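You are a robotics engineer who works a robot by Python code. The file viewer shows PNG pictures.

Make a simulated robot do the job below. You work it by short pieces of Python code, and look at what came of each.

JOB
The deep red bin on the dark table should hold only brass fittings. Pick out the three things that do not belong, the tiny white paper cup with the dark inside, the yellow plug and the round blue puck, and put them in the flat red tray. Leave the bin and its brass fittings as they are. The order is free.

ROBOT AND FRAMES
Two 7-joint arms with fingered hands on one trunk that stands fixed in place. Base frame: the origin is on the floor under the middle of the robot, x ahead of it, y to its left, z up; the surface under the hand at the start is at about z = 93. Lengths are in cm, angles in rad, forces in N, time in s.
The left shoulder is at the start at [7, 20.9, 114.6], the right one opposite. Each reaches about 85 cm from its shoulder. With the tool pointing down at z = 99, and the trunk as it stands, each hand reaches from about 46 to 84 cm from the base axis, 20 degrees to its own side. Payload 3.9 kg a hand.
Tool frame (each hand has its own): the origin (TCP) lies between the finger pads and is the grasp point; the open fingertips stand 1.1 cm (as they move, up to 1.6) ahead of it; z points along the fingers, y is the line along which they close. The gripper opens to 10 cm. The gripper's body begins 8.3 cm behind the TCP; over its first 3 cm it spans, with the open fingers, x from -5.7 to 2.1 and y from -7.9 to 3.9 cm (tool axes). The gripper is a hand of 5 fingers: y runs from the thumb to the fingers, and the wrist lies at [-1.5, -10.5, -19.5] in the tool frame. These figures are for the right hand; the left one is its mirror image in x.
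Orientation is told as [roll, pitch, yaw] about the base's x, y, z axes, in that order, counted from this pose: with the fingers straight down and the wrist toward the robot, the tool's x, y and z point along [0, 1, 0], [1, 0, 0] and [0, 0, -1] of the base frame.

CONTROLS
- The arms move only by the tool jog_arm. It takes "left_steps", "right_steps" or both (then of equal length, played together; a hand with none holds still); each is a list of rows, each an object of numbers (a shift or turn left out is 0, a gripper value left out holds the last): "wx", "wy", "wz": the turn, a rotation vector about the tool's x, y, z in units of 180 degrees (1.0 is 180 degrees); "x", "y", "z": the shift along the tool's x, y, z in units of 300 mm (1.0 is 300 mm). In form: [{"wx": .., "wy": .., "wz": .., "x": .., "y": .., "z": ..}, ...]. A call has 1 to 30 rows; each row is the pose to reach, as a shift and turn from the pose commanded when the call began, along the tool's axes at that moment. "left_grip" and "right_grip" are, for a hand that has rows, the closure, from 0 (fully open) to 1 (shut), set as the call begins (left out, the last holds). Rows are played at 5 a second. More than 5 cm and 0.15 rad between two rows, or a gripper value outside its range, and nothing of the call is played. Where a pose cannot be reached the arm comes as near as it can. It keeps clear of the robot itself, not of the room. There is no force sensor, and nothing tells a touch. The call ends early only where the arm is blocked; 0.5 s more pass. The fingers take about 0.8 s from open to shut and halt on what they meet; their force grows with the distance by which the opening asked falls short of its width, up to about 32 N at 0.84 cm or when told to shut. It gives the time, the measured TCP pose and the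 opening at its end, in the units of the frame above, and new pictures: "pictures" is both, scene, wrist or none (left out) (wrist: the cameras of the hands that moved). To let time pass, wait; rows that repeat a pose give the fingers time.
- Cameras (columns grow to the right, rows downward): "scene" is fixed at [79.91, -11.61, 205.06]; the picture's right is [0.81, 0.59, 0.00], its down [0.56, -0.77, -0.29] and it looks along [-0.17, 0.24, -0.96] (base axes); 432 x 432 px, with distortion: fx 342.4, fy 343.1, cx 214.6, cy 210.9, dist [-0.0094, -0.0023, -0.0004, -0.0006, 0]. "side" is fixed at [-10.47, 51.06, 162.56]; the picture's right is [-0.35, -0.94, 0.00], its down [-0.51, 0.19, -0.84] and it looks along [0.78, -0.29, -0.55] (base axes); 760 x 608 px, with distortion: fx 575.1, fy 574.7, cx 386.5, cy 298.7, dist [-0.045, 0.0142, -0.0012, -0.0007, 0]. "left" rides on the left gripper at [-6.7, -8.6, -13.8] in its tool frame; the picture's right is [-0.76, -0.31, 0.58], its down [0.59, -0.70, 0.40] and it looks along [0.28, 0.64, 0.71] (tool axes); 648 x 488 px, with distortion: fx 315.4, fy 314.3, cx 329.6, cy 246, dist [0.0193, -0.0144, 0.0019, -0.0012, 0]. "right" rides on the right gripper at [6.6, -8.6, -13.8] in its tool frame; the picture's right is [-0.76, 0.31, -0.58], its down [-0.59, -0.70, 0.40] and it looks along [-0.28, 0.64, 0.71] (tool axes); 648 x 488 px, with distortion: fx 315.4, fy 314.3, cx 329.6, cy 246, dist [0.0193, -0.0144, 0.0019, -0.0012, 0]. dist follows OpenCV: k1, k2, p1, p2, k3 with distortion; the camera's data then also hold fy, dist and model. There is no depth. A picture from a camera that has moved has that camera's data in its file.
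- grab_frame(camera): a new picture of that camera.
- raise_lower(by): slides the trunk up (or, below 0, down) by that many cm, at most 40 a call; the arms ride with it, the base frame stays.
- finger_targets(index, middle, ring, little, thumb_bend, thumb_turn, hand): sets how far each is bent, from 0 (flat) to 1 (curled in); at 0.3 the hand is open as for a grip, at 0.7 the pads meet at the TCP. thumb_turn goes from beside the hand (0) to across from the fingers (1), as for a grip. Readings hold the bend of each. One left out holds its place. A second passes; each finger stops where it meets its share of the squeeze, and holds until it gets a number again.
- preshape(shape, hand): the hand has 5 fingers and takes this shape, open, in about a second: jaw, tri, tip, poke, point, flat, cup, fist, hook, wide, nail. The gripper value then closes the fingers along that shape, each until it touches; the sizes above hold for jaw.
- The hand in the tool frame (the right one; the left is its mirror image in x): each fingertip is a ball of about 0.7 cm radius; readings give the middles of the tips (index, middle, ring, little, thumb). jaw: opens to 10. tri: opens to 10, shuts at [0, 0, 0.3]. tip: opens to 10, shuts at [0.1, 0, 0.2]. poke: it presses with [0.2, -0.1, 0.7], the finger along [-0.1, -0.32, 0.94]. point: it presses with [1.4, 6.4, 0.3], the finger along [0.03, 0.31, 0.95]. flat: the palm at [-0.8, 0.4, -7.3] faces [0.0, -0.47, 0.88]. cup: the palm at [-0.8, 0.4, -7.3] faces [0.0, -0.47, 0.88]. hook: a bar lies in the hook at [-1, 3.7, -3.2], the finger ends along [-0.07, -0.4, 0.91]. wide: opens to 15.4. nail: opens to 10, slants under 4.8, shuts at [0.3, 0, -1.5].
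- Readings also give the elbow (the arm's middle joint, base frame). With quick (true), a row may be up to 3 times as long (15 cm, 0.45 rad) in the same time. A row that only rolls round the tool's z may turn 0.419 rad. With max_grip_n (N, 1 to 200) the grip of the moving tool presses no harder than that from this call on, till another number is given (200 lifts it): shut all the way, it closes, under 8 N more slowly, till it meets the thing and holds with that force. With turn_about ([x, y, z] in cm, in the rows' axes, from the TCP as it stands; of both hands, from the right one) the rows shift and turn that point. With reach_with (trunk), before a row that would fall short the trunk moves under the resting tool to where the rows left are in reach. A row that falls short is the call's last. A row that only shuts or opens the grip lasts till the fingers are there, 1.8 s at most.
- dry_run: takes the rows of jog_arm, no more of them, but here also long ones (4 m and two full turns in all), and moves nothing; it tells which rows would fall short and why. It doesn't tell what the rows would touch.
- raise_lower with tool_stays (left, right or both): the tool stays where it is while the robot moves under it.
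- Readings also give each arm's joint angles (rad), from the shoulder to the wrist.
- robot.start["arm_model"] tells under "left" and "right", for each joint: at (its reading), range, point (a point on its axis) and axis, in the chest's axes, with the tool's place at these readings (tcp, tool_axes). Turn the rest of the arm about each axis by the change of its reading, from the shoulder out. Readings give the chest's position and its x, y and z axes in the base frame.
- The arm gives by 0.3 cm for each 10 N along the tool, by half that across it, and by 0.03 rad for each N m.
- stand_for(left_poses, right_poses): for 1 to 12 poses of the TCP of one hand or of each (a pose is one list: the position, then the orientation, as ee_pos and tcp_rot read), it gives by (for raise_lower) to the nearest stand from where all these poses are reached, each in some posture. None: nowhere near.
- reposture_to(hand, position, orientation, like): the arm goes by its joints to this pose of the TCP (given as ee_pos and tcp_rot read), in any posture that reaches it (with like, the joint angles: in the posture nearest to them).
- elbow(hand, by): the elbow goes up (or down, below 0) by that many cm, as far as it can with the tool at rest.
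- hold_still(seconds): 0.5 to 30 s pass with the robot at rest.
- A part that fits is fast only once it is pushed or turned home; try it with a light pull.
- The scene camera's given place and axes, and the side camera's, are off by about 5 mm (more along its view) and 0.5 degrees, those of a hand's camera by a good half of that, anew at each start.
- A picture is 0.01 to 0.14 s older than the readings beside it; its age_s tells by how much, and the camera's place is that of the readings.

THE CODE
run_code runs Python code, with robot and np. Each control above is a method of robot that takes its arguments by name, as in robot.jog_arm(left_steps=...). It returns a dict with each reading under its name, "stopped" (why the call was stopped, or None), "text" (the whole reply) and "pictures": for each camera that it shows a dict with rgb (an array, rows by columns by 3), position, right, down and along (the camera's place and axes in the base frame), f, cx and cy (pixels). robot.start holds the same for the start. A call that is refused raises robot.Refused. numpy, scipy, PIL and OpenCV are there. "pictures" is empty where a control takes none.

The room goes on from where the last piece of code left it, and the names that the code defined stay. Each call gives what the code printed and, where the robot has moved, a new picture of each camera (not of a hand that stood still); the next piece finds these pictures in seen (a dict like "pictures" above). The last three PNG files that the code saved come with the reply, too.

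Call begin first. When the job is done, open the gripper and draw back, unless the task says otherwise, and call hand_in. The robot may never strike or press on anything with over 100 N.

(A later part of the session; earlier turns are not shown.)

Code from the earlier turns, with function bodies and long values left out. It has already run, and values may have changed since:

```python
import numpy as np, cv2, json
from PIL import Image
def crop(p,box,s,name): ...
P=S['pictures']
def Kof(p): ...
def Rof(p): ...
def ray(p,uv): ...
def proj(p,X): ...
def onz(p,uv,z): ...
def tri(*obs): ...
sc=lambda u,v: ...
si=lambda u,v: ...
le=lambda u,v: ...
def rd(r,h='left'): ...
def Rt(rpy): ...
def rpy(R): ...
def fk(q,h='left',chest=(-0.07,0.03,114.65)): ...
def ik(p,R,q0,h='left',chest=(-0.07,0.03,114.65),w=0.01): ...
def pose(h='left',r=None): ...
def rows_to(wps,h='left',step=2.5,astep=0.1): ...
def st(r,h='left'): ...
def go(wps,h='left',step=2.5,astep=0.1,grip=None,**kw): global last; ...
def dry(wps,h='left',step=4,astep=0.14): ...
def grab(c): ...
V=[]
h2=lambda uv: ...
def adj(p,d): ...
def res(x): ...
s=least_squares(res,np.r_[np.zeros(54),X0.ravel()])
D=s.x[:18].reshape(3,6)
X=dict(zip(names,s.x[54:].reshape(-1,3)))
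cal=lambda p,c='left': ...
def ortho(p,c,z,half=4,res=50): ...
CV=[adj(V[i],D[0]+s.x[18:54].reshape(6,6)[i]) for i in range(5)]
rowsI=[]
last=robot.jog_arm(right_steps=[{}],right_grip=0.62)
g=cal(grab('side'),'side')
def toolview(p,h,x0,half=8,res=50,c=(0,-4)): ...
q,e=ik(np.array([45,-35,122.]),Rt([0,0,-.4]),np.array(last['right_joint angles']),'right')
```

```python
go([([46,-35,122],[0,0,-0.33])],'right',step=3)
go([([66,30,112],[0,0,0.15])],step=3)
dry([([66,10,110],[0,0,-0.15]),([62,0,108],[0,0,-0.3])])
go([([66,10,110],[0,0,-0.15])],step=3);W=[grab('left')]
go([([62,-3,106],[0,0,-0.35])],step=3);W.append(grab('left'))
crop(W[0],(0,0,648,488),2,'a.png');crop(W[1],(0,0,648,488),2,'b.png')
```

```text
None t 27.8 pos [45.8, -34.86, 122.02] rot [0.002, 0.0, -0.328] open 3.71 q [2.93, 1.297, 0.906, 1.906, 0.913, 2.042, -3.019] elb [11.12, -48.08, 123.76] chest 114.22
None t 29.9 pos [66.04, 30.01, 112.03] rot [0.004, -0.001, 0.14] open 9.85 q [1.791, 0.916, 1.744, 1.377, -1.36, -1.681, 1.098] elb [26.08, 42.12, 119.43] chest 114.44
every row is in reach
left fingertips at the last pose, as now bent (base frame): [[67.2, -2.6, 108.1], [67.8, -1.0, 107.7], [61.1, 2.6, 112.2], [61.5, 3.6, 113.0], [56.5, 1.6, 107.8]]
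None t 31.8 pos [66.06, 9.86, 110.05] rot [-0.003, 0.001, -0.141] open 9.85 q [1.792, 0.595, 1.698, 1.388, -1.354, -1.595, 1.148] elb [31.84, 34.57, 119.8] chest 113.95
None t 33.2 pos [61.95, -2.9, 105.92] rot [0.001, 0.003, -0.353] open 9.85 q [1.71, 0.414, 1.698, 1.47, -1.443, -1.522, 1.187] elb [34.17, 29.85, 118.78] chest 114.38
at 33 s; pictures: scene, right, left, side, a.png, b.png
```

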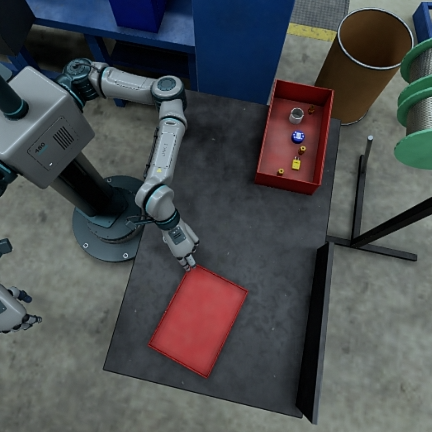

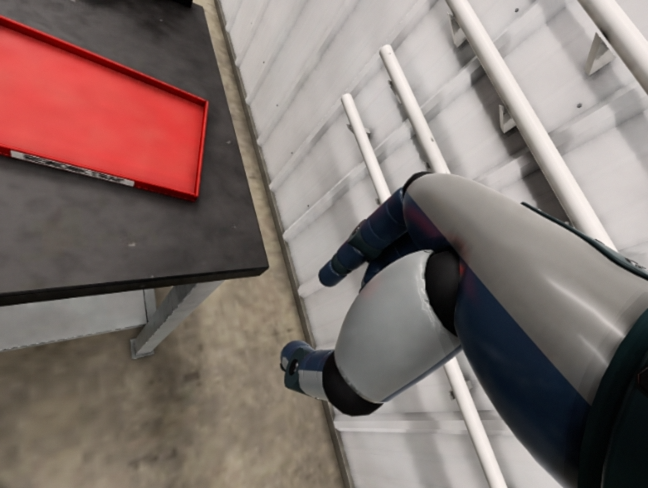

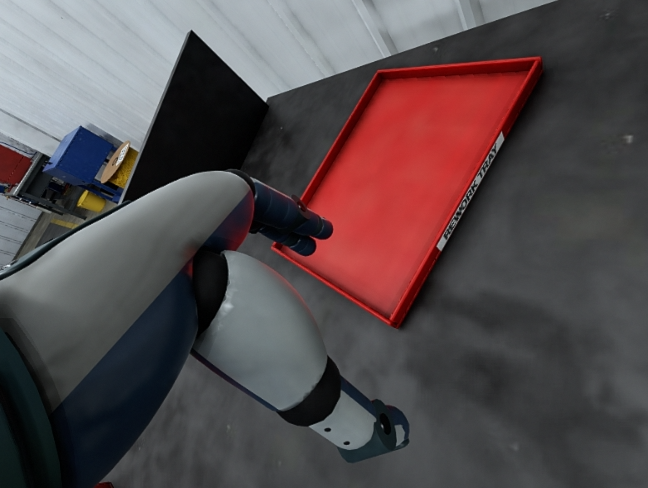

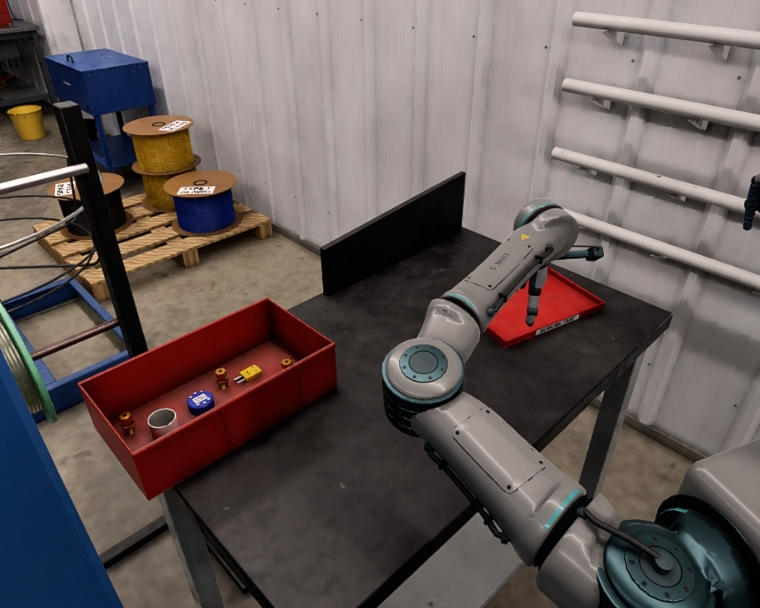

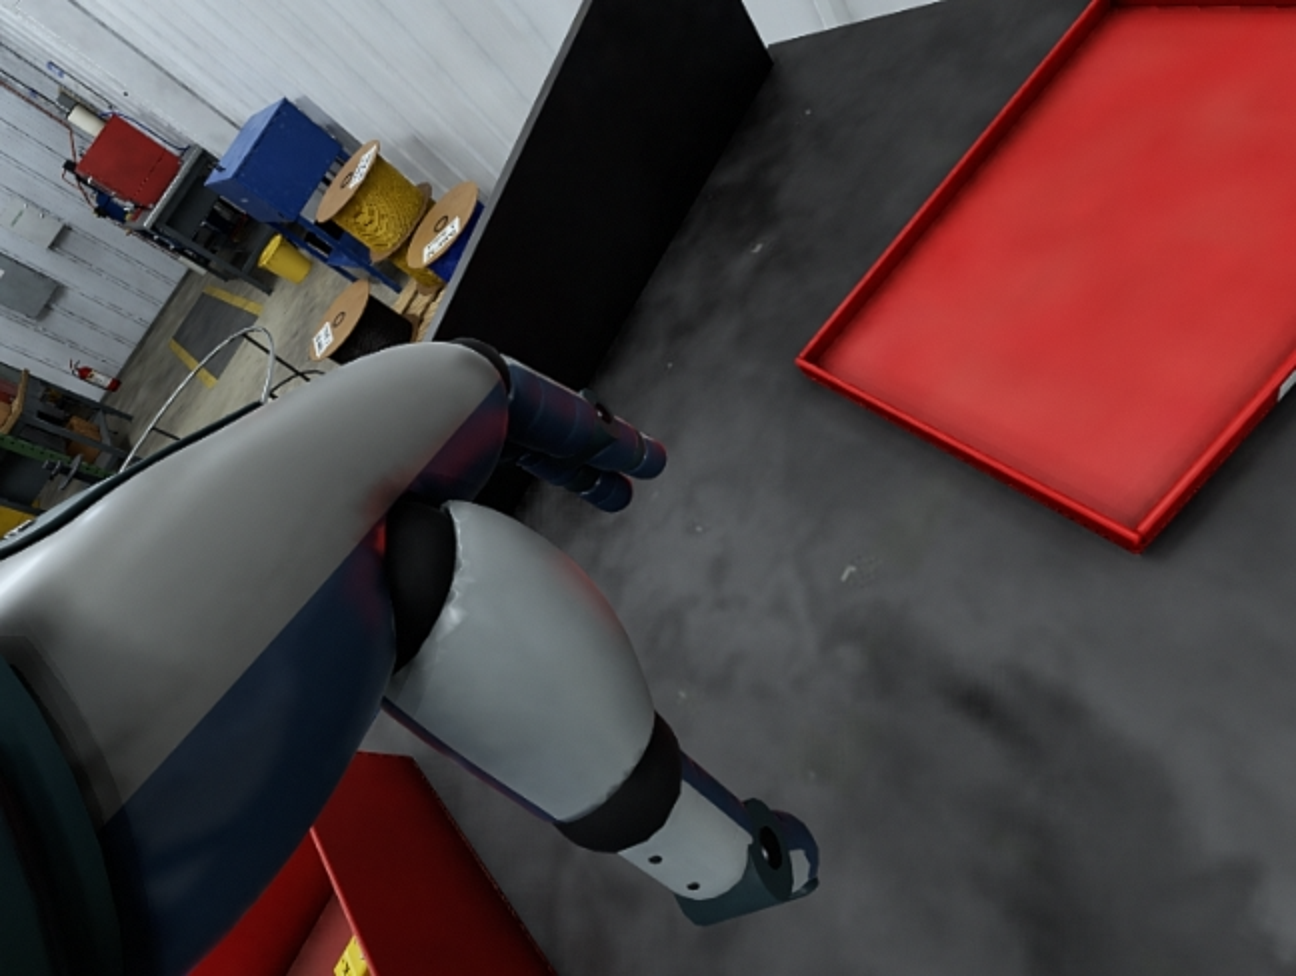

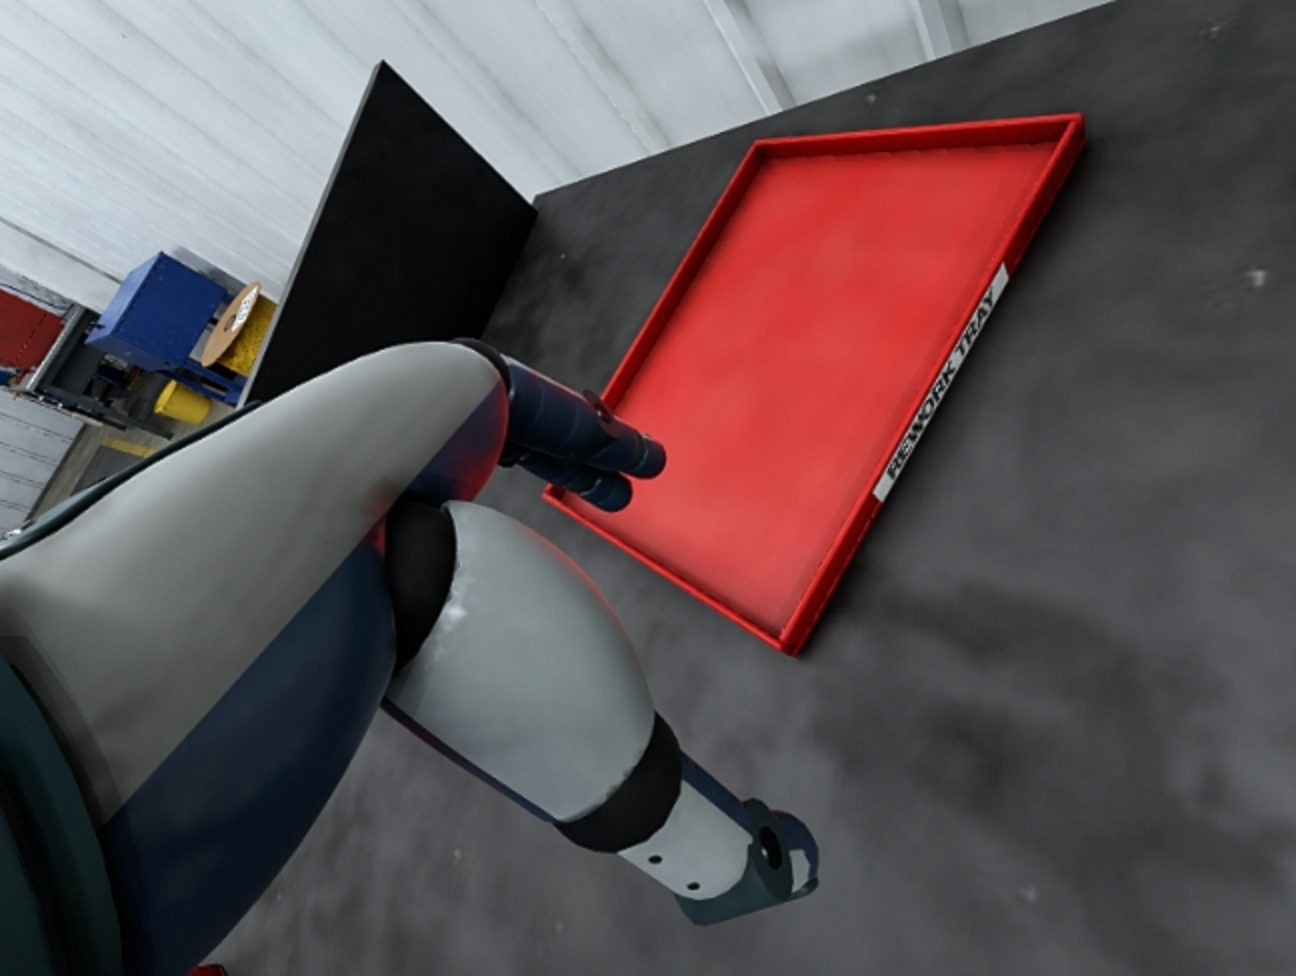

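```python
CW=[cal(w) for w in W];CS=cal(P['scene'],'scene');CSi=cal(P['side'],'side')
s4=lambda u,v:(CS,(130+(u+.5)/4-.5,230+(v+.5)/4-.5))
d4=lambda u,v:(CSi,(440+(u+.5)/4-.5,230+(v+.5)/4-.5))
print('t1',tri((CW[0],h2((1139,541))),(CW[1],h2((786,644))),s4(248,127),d4(263,452)))
print('t2',tri((CW[0],h2((795,361))),(CW[1],h2((541,496))),s4(474,243)))
print('t3',tri((CW[1],h2((754,140))),s4(312,594),d4(410,130)))
print('t4',tri((CW[1],h2((1083,114))),s4(69,462),d4(660,290)))
print('t1bot',tri((CW[0],h2((1142,554))),(CW[1],h2((796,658))),d4(265,471)))
print('t4bot',tri((CW[1],h2((1085,145))),d4(657,314)))
print('speck',tri((CW[0],h2((848,573))),s4(393,94)),tri((CW[1],h2((1258,278))),s4(22,323),d4(691,434)))
q0=np.array(last['left_joint angles'])
for p in [(71.5,-13,96),(72,-14,96),(73,-15,96),(76.5,-6,95),(78,-7,95)]:
    yaw=np.arctan2(p[1]-20.9,p[0]-7)+0.14
    for pit in (0,-0.06,-0.1):
        q,e=ik(np.array(p,float),Rt([0,pit,yaw]),q0);print(p,round(yaw,2),pit,q,round(e,2))
```

```text
t1 (array([64.87, -2.42, 94.36]), array([0.06, 0.05, 0.23, 0.31]))
t2 (array([84.51,  0.79, 94.78]), array([0.07, 0.2 , 0.26]))
t3 (array([ 89.27, -26.84,  94.66]), array([0.02, 0.28, 0.27]))
t4 (array([ 69.37, -30.05,  94.56]), array([0.09, 0.55, 0.59]))
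t1bot (array([64.6 , -2.22, 93.49]), array([0.1 , 0.05, 0.07]))
t4bot (array([ 68.61, -28.81,  93.9 ]), array([0.12, 0.12]))
speck (array([72.53,  6.88, 92.88]), array([0.22, 0.22])) (array([ 59.74, -24.65,  93.  ]), array([0.15, 0.47, 0.5 ]))
(71.5, -13, 96) -0.34 0 [ 1.57 -0.25  1.64  0.44 -1.56 -1.17  0.73] 0.0
(71.5, -13, 96) -0.34 -0.06 [ 1.56 -0.14  1.6   0.65 -1.64 -1.12  0.85] 0.0
(71.5, -13, 96) -0.34 -0.1 [ 1.56 -0.09  1.58  0.74 -1.7  -1.09  0.92] 0.0
(72, -14, 96) -0.35 0 [ 1.58 -0.38  1.58  0.2  -1.45 -1.11  0.59] 0.36
(72, -14, 96) -0.35 -0.06 [ 1.56 -0.23  1.61  0.49 -1.61 -1.09  0.76] 0.0
(72, -14, 96) -0.35 -0.1 [ 1.56 -0.16  1.59  0.62 -1.67 -1.06  0.84] 0.0
(73, -15, 96) -0.36 0 [ 1.58 -0.38  1.58  0.21 -1.46 -1.09  0.59] 1.5
(73, -15, 96) -0.36 -0.06 [ 1.57 -0.38  1.58  0.22 -1.5  -1.03  0.59] 0.55
(73, -15, 96) -0.36 -0.1 [ 1.56 -0.34  1.61  0.3  -1.59 -1.01  0.64] 0.0
(76.5, -6, 95) -0.23 0 [ 1.54 -0.27  1.75  0.19 -1.64 -1.1   0.58] 0.99
(76.5, -6, 95) -0.23 -0.06 [ 1.54 -0.27  1.68  0.19 -1.61 -1.03  0.58] 0.04
(76.5, -6, 95) -0.23 -0.1 [ 1.54 -0.11  1.59  0.49 -1.65 -1.02  0.76] 0.0
(78, -7, 95) -0.23 0 [ 1.54 -0.27  1.75  0.19 -1.65 -1.06  0.57] 2.47
(78, -7, 95) -0.23 -0.06 [ 1.53 -0.27  1.73  0.19 -1.67 -1.    0.57] 1.53
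(78, -7, 95) -0.23 -0.1 [ 1.53 -0.28  1.71  0.19 -1.69 -0.96  0.57] 0.92
at 33 s; pictures: none, as the robot has not moved
```

```python
cup=np.array([63.75,61.43]);puck=np.array([68.5,55.31]);plug=np.array([73.63,45.95])
go([([64,12,112],[0,0,-0.1]),([65,35,112],[0,-0.03,0.25]),([*cup,110],[0,-0.06,0.42])],step=3)
last=robot.jog_arm(left_steps=[{}],left_grip=0.39);rd(last)
def circ(c,r,z): 
    t=np.linspace(0,2*np.pi,40);return np.c_[c[0]+r*np.cos(t),c[1]+r*np.sin(t),np.full(40,z)]
def show(name,curves=(),box=(200,120,600,488),s=3,p=None):
    p=p or cal(grab('left'))
    im=np.array(Image.fromarray(np.asarray(p['rgb']).astype(np.uint8)).crop(box).resize(((box[2]-box[0])*s,(box[3]-box[1])*s),Image.BICUBIC))
    f=lambda X:((proj(p,X)-box[:2]+.5)*s-.5)
    for c in curves:
        for u in f(c): cv2.circle(im,tuple(int(round(a)) for a in u),1,(0,255,0),-1)
    pp,RR=pose()
    for u in f(pp+np.array(last['left_fingertips'])@RR.T): cv2.circle(im,tuple(int(round(a)) for a in u),3,(0,255,255),-1)
    Image.fromarray(im).save(name);return p
fits=[circ(X[k],0.9,X[k][2]) for k in ('f1','f2','f3')]
go([([*cup,102],[0,-0.06,0.42])],step=1.5)
p=show('a.png',[circ(cup,2.2,97.5),circ(puck,2.17,95.5)]+fits)
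```

```text
None t 38.3 pos [63.82, 61.36, 110.06] rot [-0.001, -0.063, 0.42] open 9.85 q [1.756, 1.058, 1.817, 0.745, -1.459, -1.428, 0.485] elb [23.09, 44.37, 118.46] chest 114.51
{'stopped': None, 'time_s': 39.7, 'left_ee_pos': [63.84, 61.41, 110.01], 'left_tcp_rot': [0.0, -0.063, 0.42], 'left_opening': 6.31, 'left_bend': [0.45, 0.46, 0.94, 0.96, 0.45, 0.99]}
   tips [[-0.86, 3.77, 0.4], [0.91, 3.67, 0.3], [2.27, -1.74, -4.15], [3.32, -1.65, -4.88], [0.02, -3.74, 0.41]]
None t 41.4 pos [63.77, 61.54, 101.96] rot [-0.003, -0.054, 0.419] open 6.32 q [1.665, 1.148, 1.684, 0.869, -1.424, -1.237, 0.494] elb [21.19, 45.7, 115.25] chest 113.46
at 42 s; pictures: scene, left, side, a.png
```

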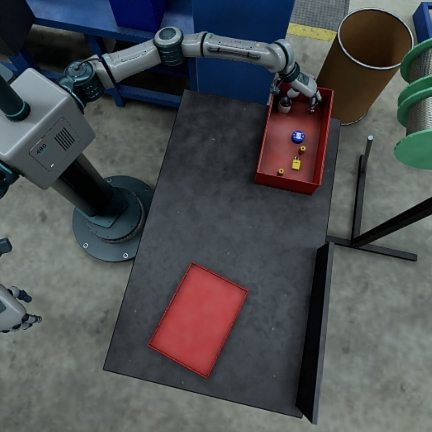

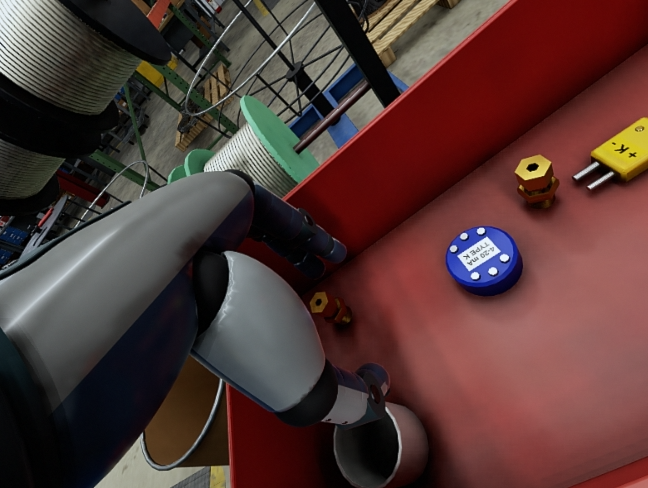

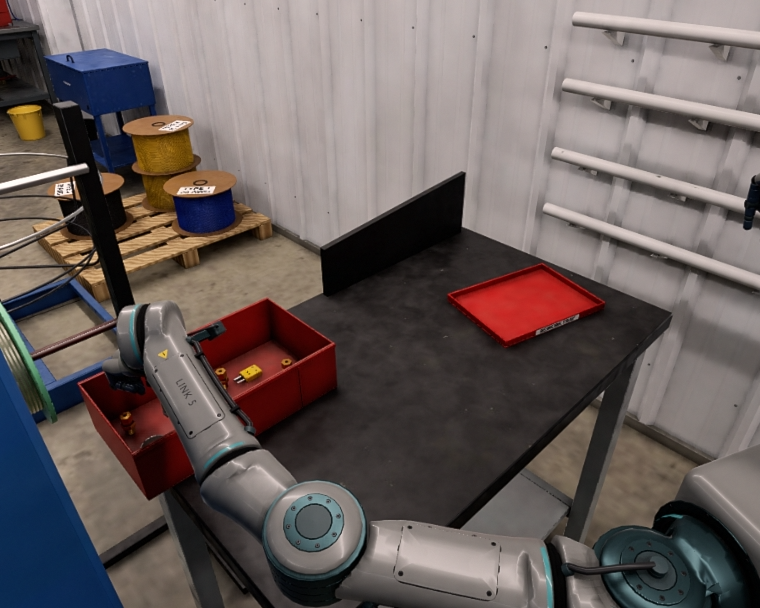

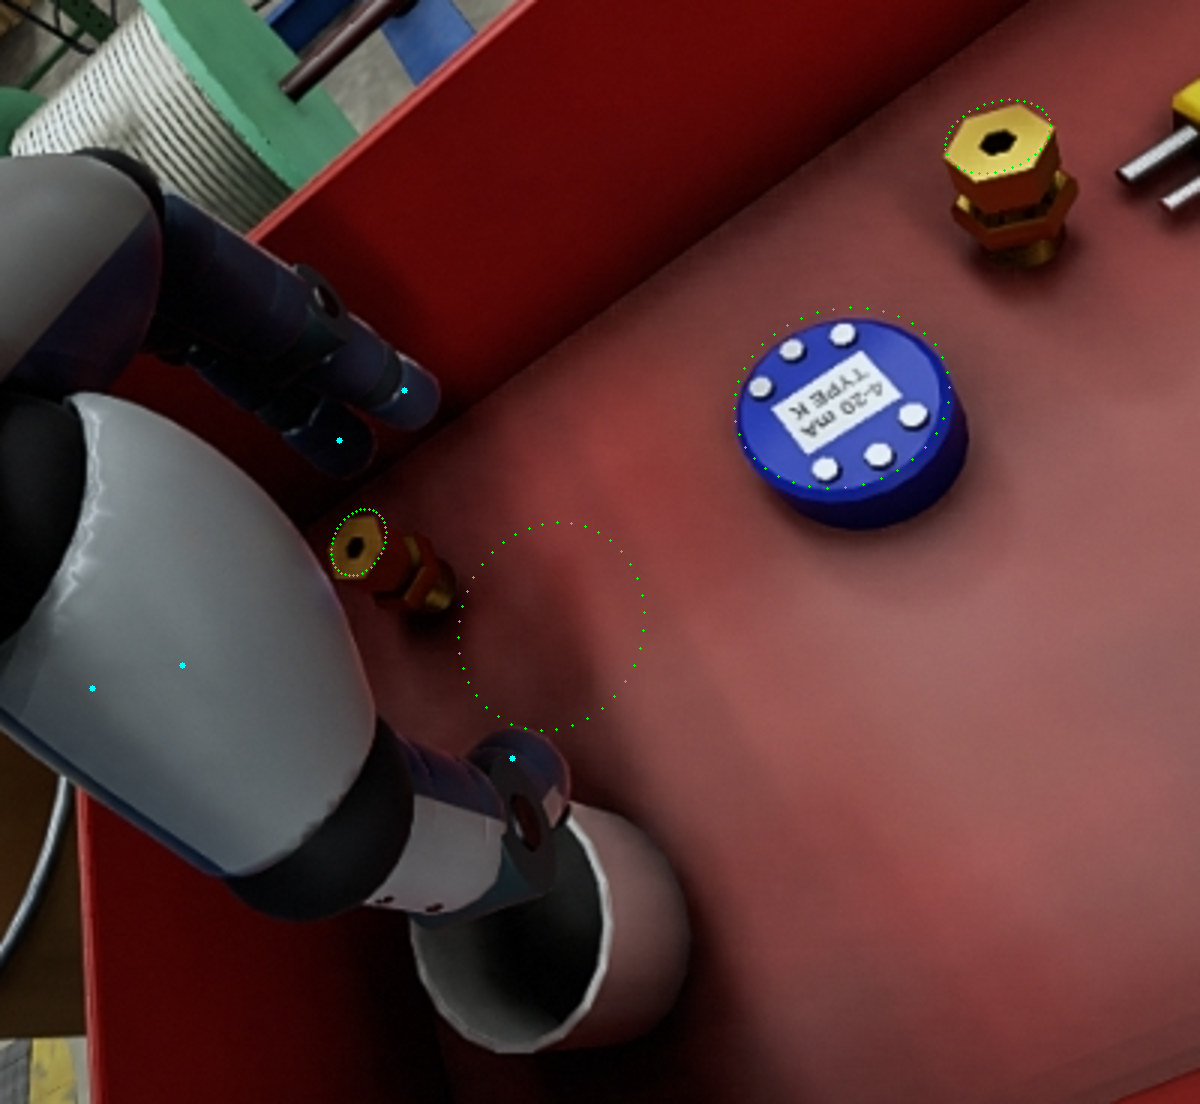

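```python
pA=p
go([([*cup,109],[0,-0.06,0.42])],step=1.5)
pB=cal(grab('left'))
go([([59,63,109],[0,0,0.75])],step=1.5)
pC=cal(grab('left'))
crop(pB,(0,0,648,488),2,'a.png');crop(pC,(0,0,648,488),2,'b.png')
crop(grab('scene'),(240,65,360,205),7,'c.png')
```

```text
None t 43.2 pos [63.66, 61.3, 109.05] rot [-0.001, -0.062, 0.418] open 6.32 q [1.82, 1.07, 1.681, 0.761, -1.398, -1.391, 0.489] elb [22.67, 44.64, 117.81] chest 113.47
None t 44.5 pos [58.87, 63.06, 108.89] rot [0.002, -0.003, 0.75] open 6.32 q [1.895, 1.189, 1.581, 0.963, -1.494, -1.58, 0.965] elb [19.65, 46.44, 117.89] chest 113.47
at 44 s; pictures: scene, left, side, a.png, b.png, c.png
```

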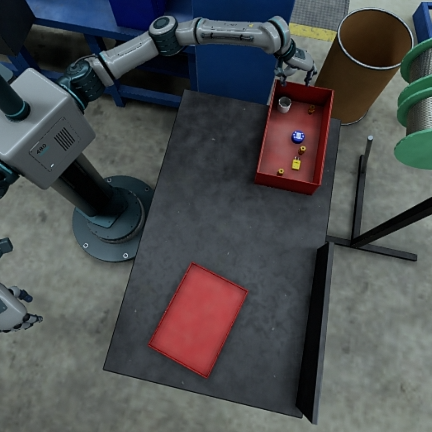

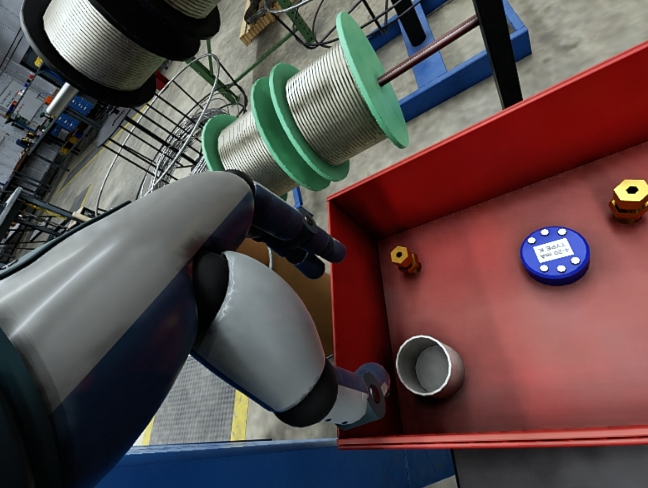

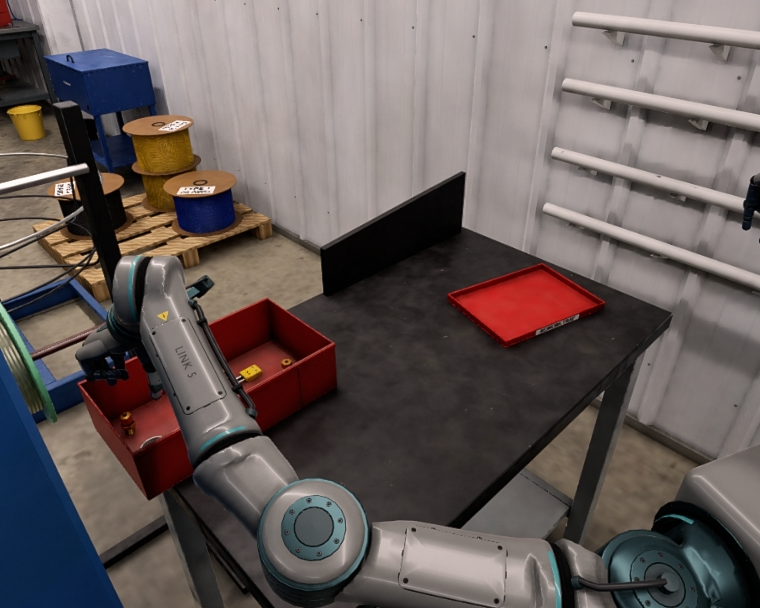

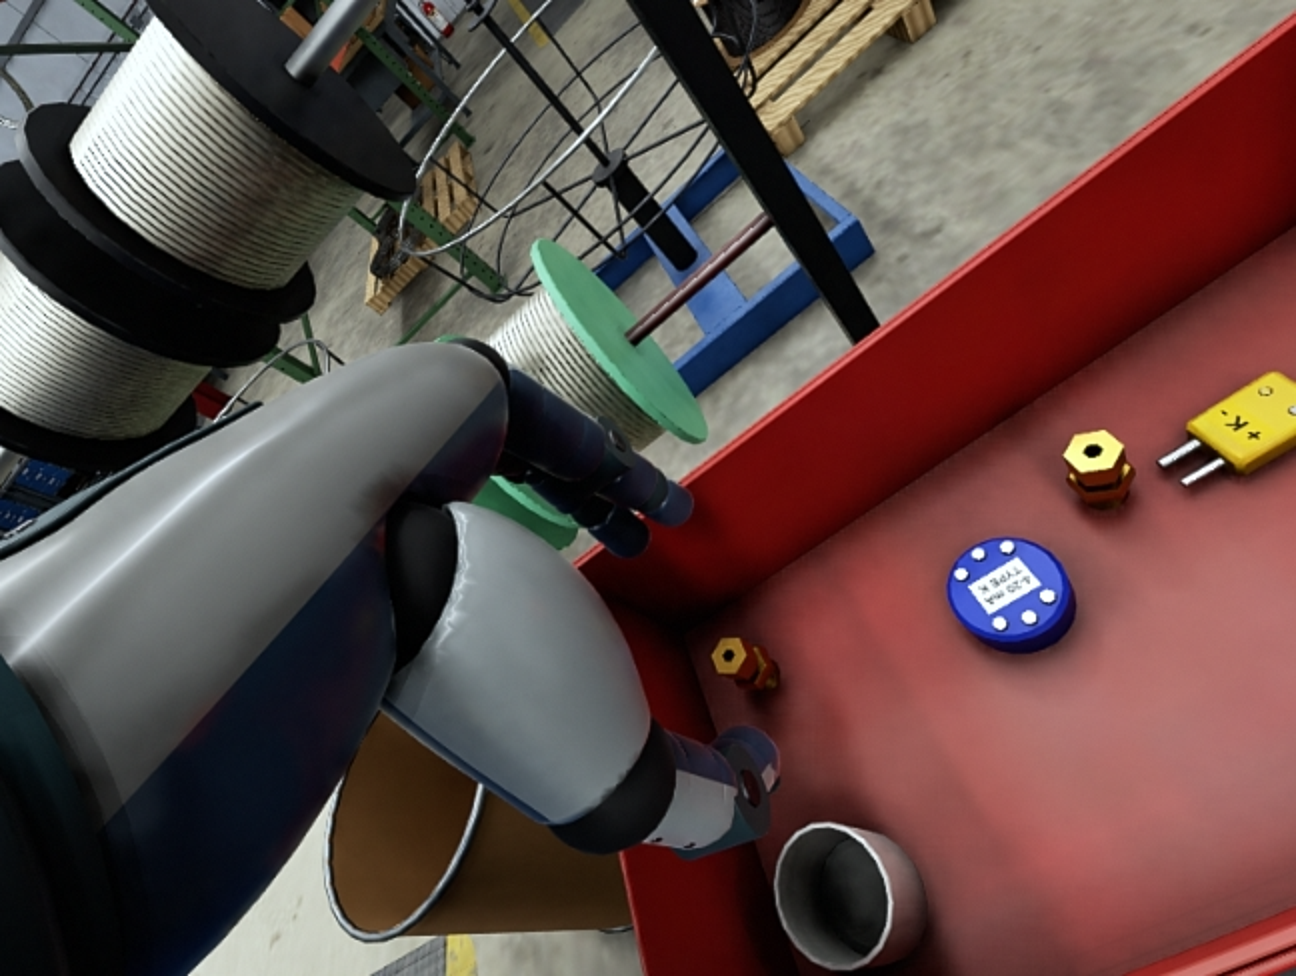

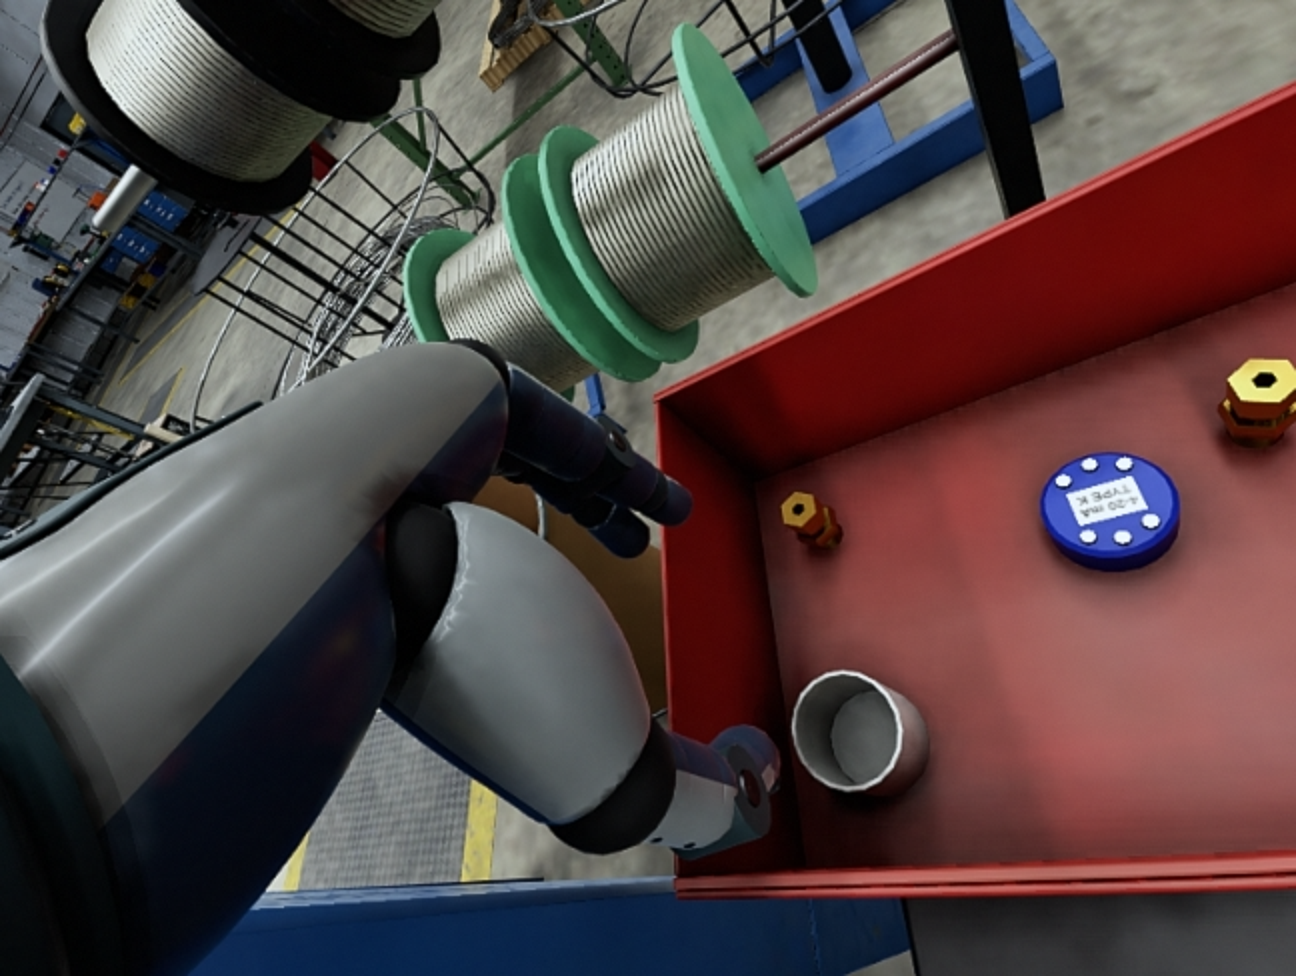

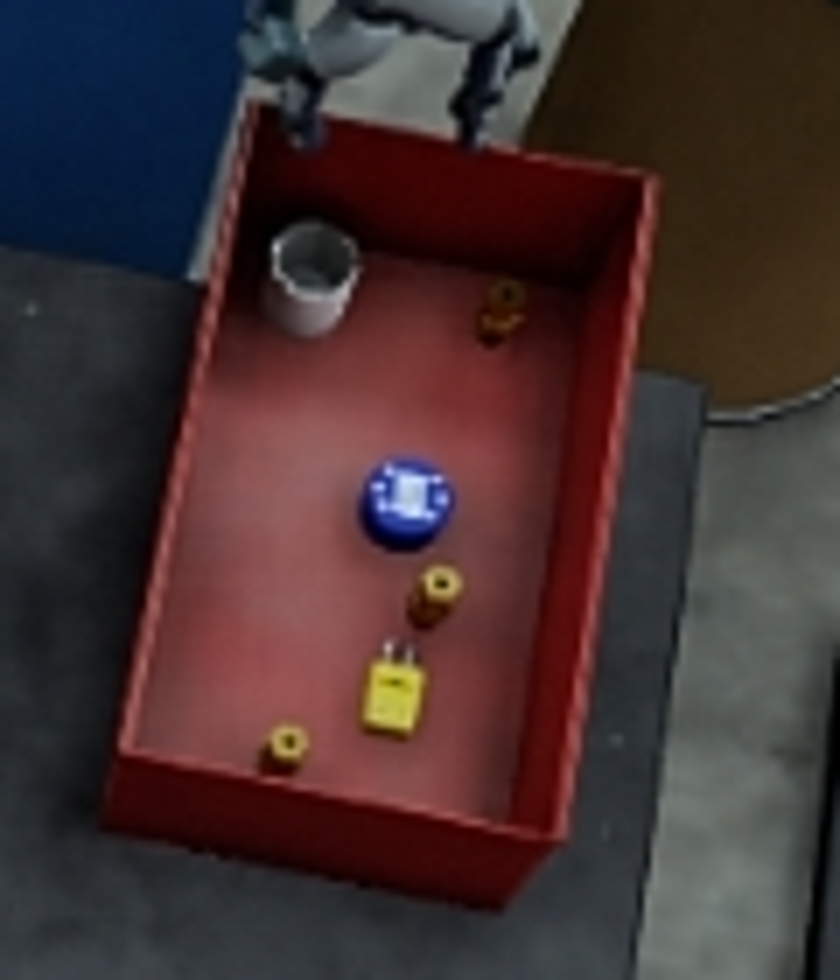

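```python
c3=lambda u,v:(200+(u+.5)/3-.5,120+(v+.5)/3-.5)
print(tri((pB,h2((833,896))),(pC,h2((847,731))),(pA,c3(510,925)),(CS,sc(314,258)[1])))
cup=onz(pC,h2((847,731)),97.5)[:2]
print('rim nearL',tri((pC,h2((678,881))),(CV[1],h2((692,930))),(CV[2],h2((449,806))),(CS,sc(250,101)[1]),(CSi,si(293,697)[1])))
print('rim farL',tri((pC,h2((654,398))),(CV[4],h2((411,794))),(CS,sc(657,176)[1]),(CSi,si(76,413)[1])))
print('f1',tri((pB,h2((728,656))),(pC,h2((798,510))),(pA,c3(355,546))),X['f1'])
print('puck',tri((pB,h2((1005,586))),(pC,h2((1106,500))),(pA,c3(837,402))),X['puck'])
U=np.array([.913,.409]);Vv=np.array([-.409,.913]);Ob=np.array([65.6,31.7])
uvb=lambda p:np.array([(np.array(p)[:2]-Ob)@U,(np.array(p)[:2]-Ob)@Vv])
print(cup,uvb(cup))
def orthob(p,c,z,half=8,res=30):
    n=int(2*half*res);a=(np.arange(n)+.5)/res-half
    UU,VV=np.meshgrid(c[0]-a,c[1]-a,indexing='ij')
    Wd=Ob+UU.reshape(-1,1)*U+VV.reshape(-1,1)*Vv
    uv=proj(p,np.c_[Wd,np.full(n*n,z)]).reshape(n,n,2).astype(np.float32)
    im=cv2.remap(np.asarray(p['rgb']).astype(np.uint8),uv[...,0],uv[...,1],cv2.INTER_CUBIC)
    im=(255*(im/255.)**.6).astype(np.uint8)
    for k in range(-int(half),int(half)+1):
        for j in range(-int(half),int(half)+1):
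            cv2.circle(im,(int((half+k)*res),int((half+j)*res)),1 if (k or j) else 4,(0,255,0),-1)
    return im
Image.fromarray(np.vstack([np.hstack([orthob(p,(5,31),z) for p in (pB,pC,CV[1])]) for z in (93.35,97.5,103.2)])).save('a.png')
```

```text
(array([57.66, 62.22, 98.1 ]), array([0.35, 0.15, 0.51, 0.06]))
rim nearL (array([ 51.5 ,  64.58, 103.17]), array([0.12, 0.09, 0.19, 0.25, 0.2 ]))
rim farL (array([ 69.71,  72.59, 103.18]), array([0.12, 0.12, 0.23, 0.21]))
f1 (array([66.39, 66.87, 97.47]), array([0.09, 0.09, 0.02])) [66.57 66.9  97.32]
puck (array([68.48, 55.31, 95.23]), array([0.11, 0.14, 0.04])) [68.52 55.31 95.57]
[57.54 62.53] [ 5.25 31.44]
at 44 s; pictures: a.png
```

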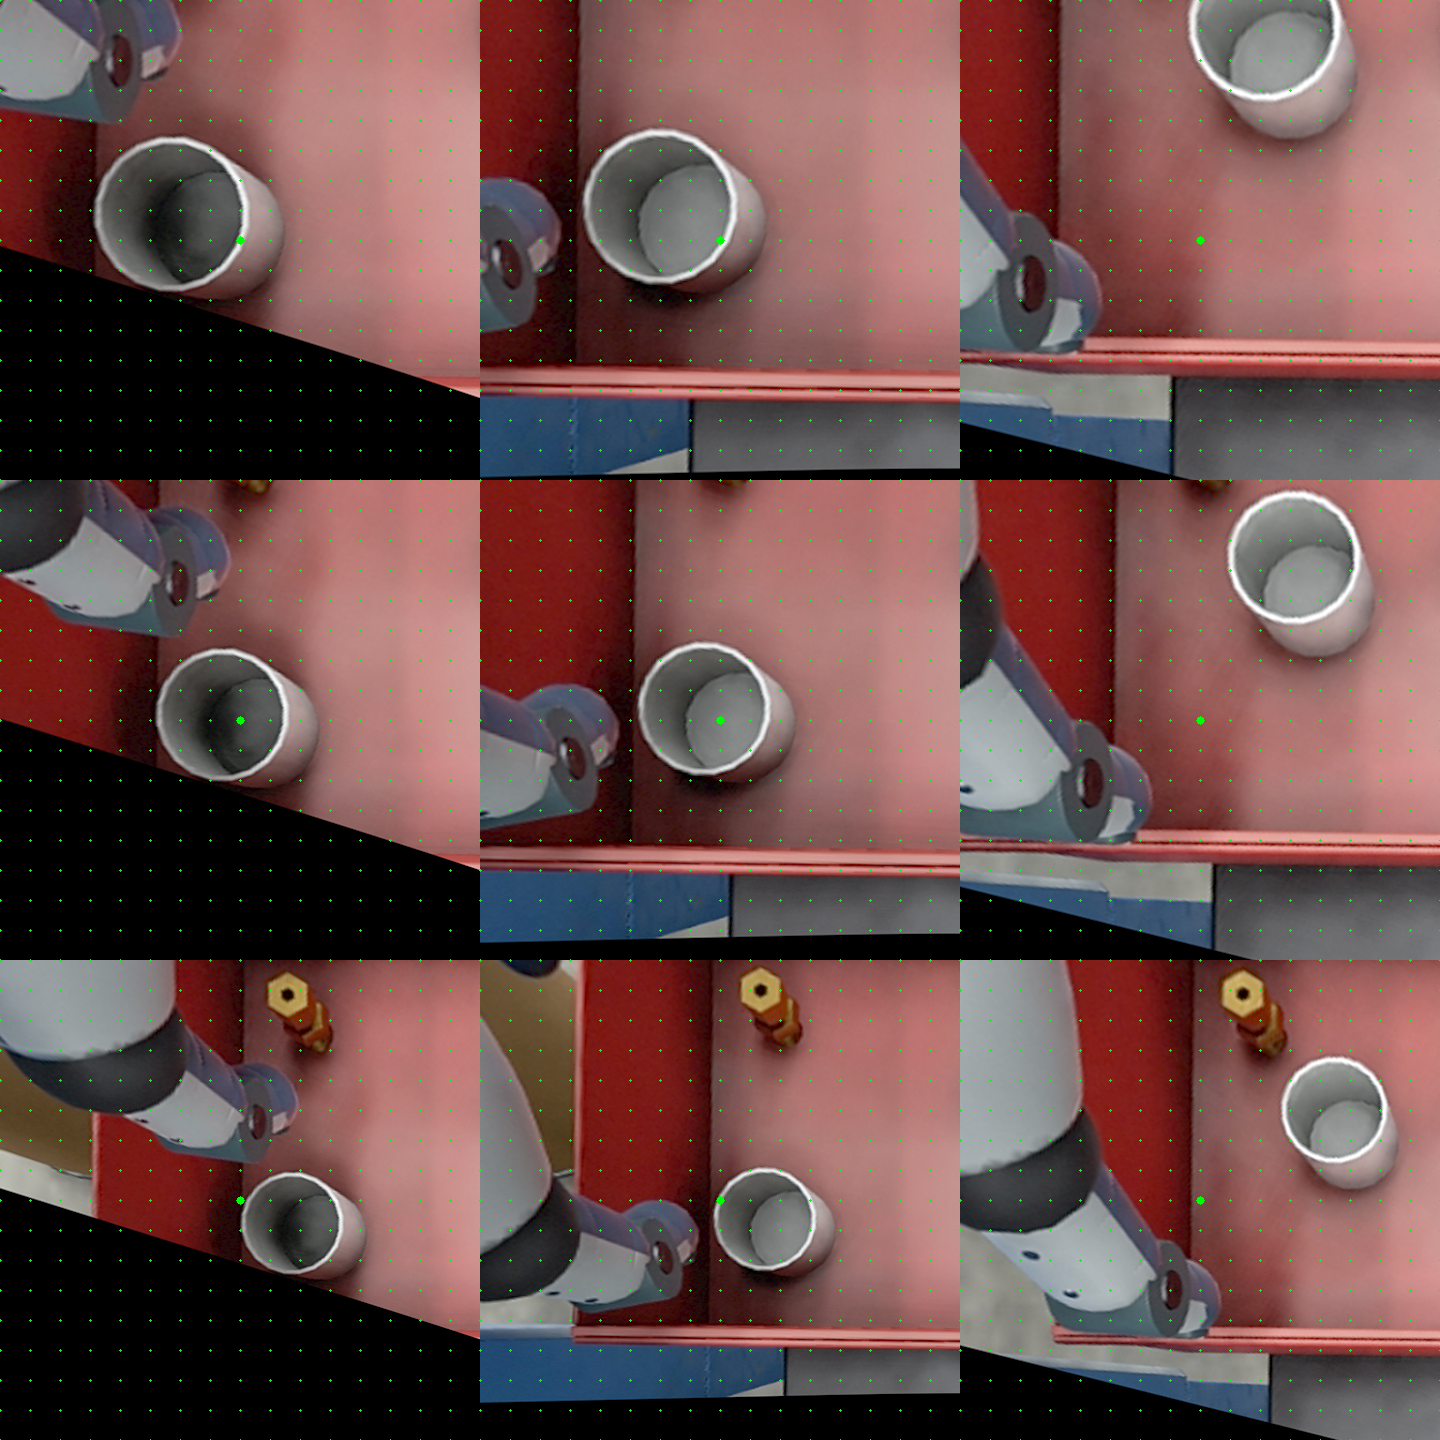

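```python
def caps(a,b,r0,r1=None,n=7):
    r1=r0 if r1 is None else r1
    return [np.r_[np.array(a)+(np.array(b)-np.array(a))*t,r0+(r1-r0)*t] for t in np.linspace(0,1,n)]
def hand(op,shape='tip'):
    t=op/2+.75;k=t-2.65;L=[]
    ip=(0,-3.78-.85*k,-1.25);mc=(0,-4.4-.25*k,-4.9)
    L+=caps((0,-t,.3),ip,.75,.85)+caps(ip,mc,.9,1.25)+caps(mc,(0,-2.65,-8.4),1.3,1.7)
    for x in ([0] if shape=='tip' else [-.87,.87]):
        xm=-1.1 if x<=0 else 1.0
        L+=caps((x,t,.4),((x+xm)/2,3.2+.6*k,-2.9),.75,1)+caps(((x+xm)/2,3.2+.6*k,-2.9),(xm,3.1,-7.2),1,1.2)
    cur=[((1,3.1,-7.2),(1,3,-3.1),(.9,-1.2,-3.2))] if shape=='tip' else []
    cur+=[((3,3,-7.4),(2.8,2.8,-3.4),(2.35,-1.7,-4.1)),((4.9,2.5,-8),(4.4,2.4,-4.3),(3.3,-1.6,-4.85))]
    for a,b,c in cur:L+=caps(a,b,.95)+caps(b,c,.9,.75)
    for x in (-1,.5,2,3.3,4.6): L+=caps((x,2.5,-7.9),(x*.7+.4,-4.5,-12),1.3,1.9,n=10)
    L+=caps((1.5,-5.5,-13.3),(1.5,-10.5,-19.5),3.9,4.8)
    L+=caps((-6.9,-9,-14.3),(-7.3,-10,-15.4),2.5)
    return np.array(L)
def boxd(Pn,lo,hi):
    d=np.maximum(np.maximum(lo-Pn,Pn-hi),0);return np.linalg.norm(d,axis=1)
walls={'near':([.2,0,93],[.75,36,103.25]),'far':([19.9,0,93],[20.4,36,103.25]),'left':([.2,35.7,93],[20.4,36,103.25]),'right':([.2,-.3,93],[20.4,.3,103.25])}
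def clear(p,R,op,shape='tip'):
    H=hand(op,shape);Wd=H[:,:3]@R.T+p
    B=np.c_[(Wd[:,:2]-Ob)@U,(Wd[:,:2]-Ob)@Vv,Wd[:,2]];o={}
    for k,(lo,hi) in walls.items():o[k]=round(float((boxd(B,np.array(lo),np.array(hi))-H[:,3]).min()),2)
    for k in ('f1','f2','f3'):
        d=np.hypot(np.maximum(np.linalg.norm(Wd[:,:2]-X[k][:2],axis=1)-1.1,0),np.maximum(Wd[:,2]-97.35,0));o[k]=round(float((d-H[:,3]).min()),2)
    return o
cup=Ob+5.35*U+31.52*Vv;print(cup)
q0=np.array(last['left_joint angles'])
for dl in (0,-.3,-.5,-.7):
    for ro in (0,.2,.35):
        yaw=.421+dl;R=Rt([ro,0,yaw])
        c=np.r_[cup+2.12*np.array([np.cos(yaw),np.sin(yaw)]),96.4];p=c-R@[0,0,.35]
        q,e=ik(p,R,q0,chest=(-.07,.03,113.5));print(dl,ro,clear(p,R,1.8),q,round(e,2),'wrist',uvb(fk(q)[2][5]))
```

```text
[57.59 62.67]
0 0 {'near': 1.27, 'far': 8.15, 'left': -0.95, 'right': 23.12, 'f1': 3.57, 'f2': 14.7, 'f3': 22.44} [ 1.64  1.27  1.56  0.97 -1.35 -1.16  0.45] 0.0 wrist [-3.04 33.05]
0 0.2 {'near': 1.27, 'far': 8.13, 'left': -0.19, 'right': 19.81, 'f1': 3.59, 'f2': 13.62, 'f3': 19.47} [ 1.68  1.26  1.49  1.06 -1.57 -1.21  0.58] 0.0 wrist [-3.04 29.08]
0 0.35 {'near': 1.27, 'far': 8.12, 'left': 0.66, 'right': 17.44, 'f1': 3.61, 'f2': 12.52, 'f3': 17.29} [ 1.7   1.24  1.45  1.11 -1.71 -1.26  0.66] 0.0 wrist [-3.04 26.15]
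-0.3 0 {'near': 1.36, 'far': 7.58, 'left': 0.07, 'right': 25.52, 'f1': 3.47, 'f2': 13.49, 'f3': 22.65} [ 1.56  1.23  1.7   0.82 -1.12 -1.22 -0.  ] 0.0 wrist [-2.22 35.47]
-0.3 0.2 {'near': 1.06, 'far': 8.23, 'left': 1.3, 'right': 22.68, 'f1': 3.88, 'f2': 12.62, 'f3': 21.25} [ 1.64  1.29  1.56  1.03 -1.37 -1.13  0.13] 0.0 wrist [-3.4  31.67]
-0.3 0.35 {'near': 0.83, 'far': 8.5, 'left': 2.11, 'right': 20.75, 'f1': 4.14, 'f2': 11.73, 'f3': 20.15} [ 1.68  1.31  1.49  1.15 -1.57 -1.11  0.24] 0.0 wrist [-4.26 28.87]
-0.5 0 {'near': 1.52, 'far': 7.1, 'left': 0.76, 'right': 26.59, 'f1': 3.28, 'f2': 12.87, 'f3': 21.79} [ 1.51  1.15  1.84  0.65 -1.   -1.35 -0.27] 0.0 wrist [-1.29 36.9 ]
-0.5 0.2 {'near': 1.02, 'far': 8.0, 'left': 1.72, 'right': 24.83, 'f1': 3.93, 'f2': 12.22, 'f3': 20.48} [ 1.59  1.28  1.64  0.97 -1.2  -1.15 -0.18] 0.0 wrist [-3.2  33.41]
-0.5 0.35 {'near': 0.66, 'far': 8.41, 'left': 2.5, 'right': 23.18, 'f1': 4.42, 'f2': 11.59, 'f3': 19.46} [ 1.65  1.34  1.54  1.14 -1.41 -1.05 -0.08] 0.0 wrist [-4.6  30.84]
-0.7 0 {'near': 1.75, 'far': 6.87, 'left': 1.21, 'right': 25.85, 'f1': 3.47, 'f2': 12.45, 'f3': 21.05} [ 1.53  0.96  2.01  0.3  -0.97 -1.55 -0.55] 0.0 wrist [-0.09 38.11]
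-0.7 0.2 {'near': 1.08, 'far': 7.95, 'left': 2.05, 'right': 24.71, 'f1': 4.31, 'f2': 12.05, 'f3': 19.93} [ 1.53  1.25  1.74  0.87 -1.04 -1.23 -0.45] 0.0 wrist [-2.66 35.07]
-0.7 0.35 {'near': 0.58, 'far': 8.5, 'left': 2.73, 'right': 23.91, 'f1': 4.92, 'f2': 11.7, 'f3': 19.06} [ 1.6   1.34  1.6   1.09 -1.21 -1.06 -0.4 ] 0.0 wrist [-4.54 32.83]
at 44 s; pictures: none, as the robot has not moved
```

```python
Rp=[0,-0.08,0.45]
print(clear(np.r_[puck,94.8],Rt(Rp),6.3,'tri'))
go([([*puck,109],Rp)],step=2)
p=show('a.png',[circ(puck,2.17,95.35),circ(cup,2.2,97.5)]+fits)
go([([*puck,100.5],Rp)],step=1.5)
p=show('b.png',[circ(puck,2.17,95.35),circ(cup,2.2,97.5)]+fits)
```

```text
{'near': 2.65, 'far': 2.86, 'left': 9.38, 'right': 11.34, 'f1': 5.24, 'f2': 2.92, 'f3': 11.66}
None t 46.5 pos [68.65, 55.15, 108.92] rot [0.002, -0.081, 0.453] open 6.32 q [1.791, 0.937, 1.674, 0.761, -1.492, -1.368, 0.667] elb [26.03, 42.33, 118.59] chest 113.8
None t 48.1 pos [68.49, 55.42, 100.41] rot [-0.006, -0.082, 0.447] open 6.32 q [1.651, 1.037, 1.627, 0.904, -1.532, -1.178, 0.693] elb [24.24, 44.2, 115.17] chest 113.53
at 48 s; pictures: scene, left, side, a.png, b.png
```

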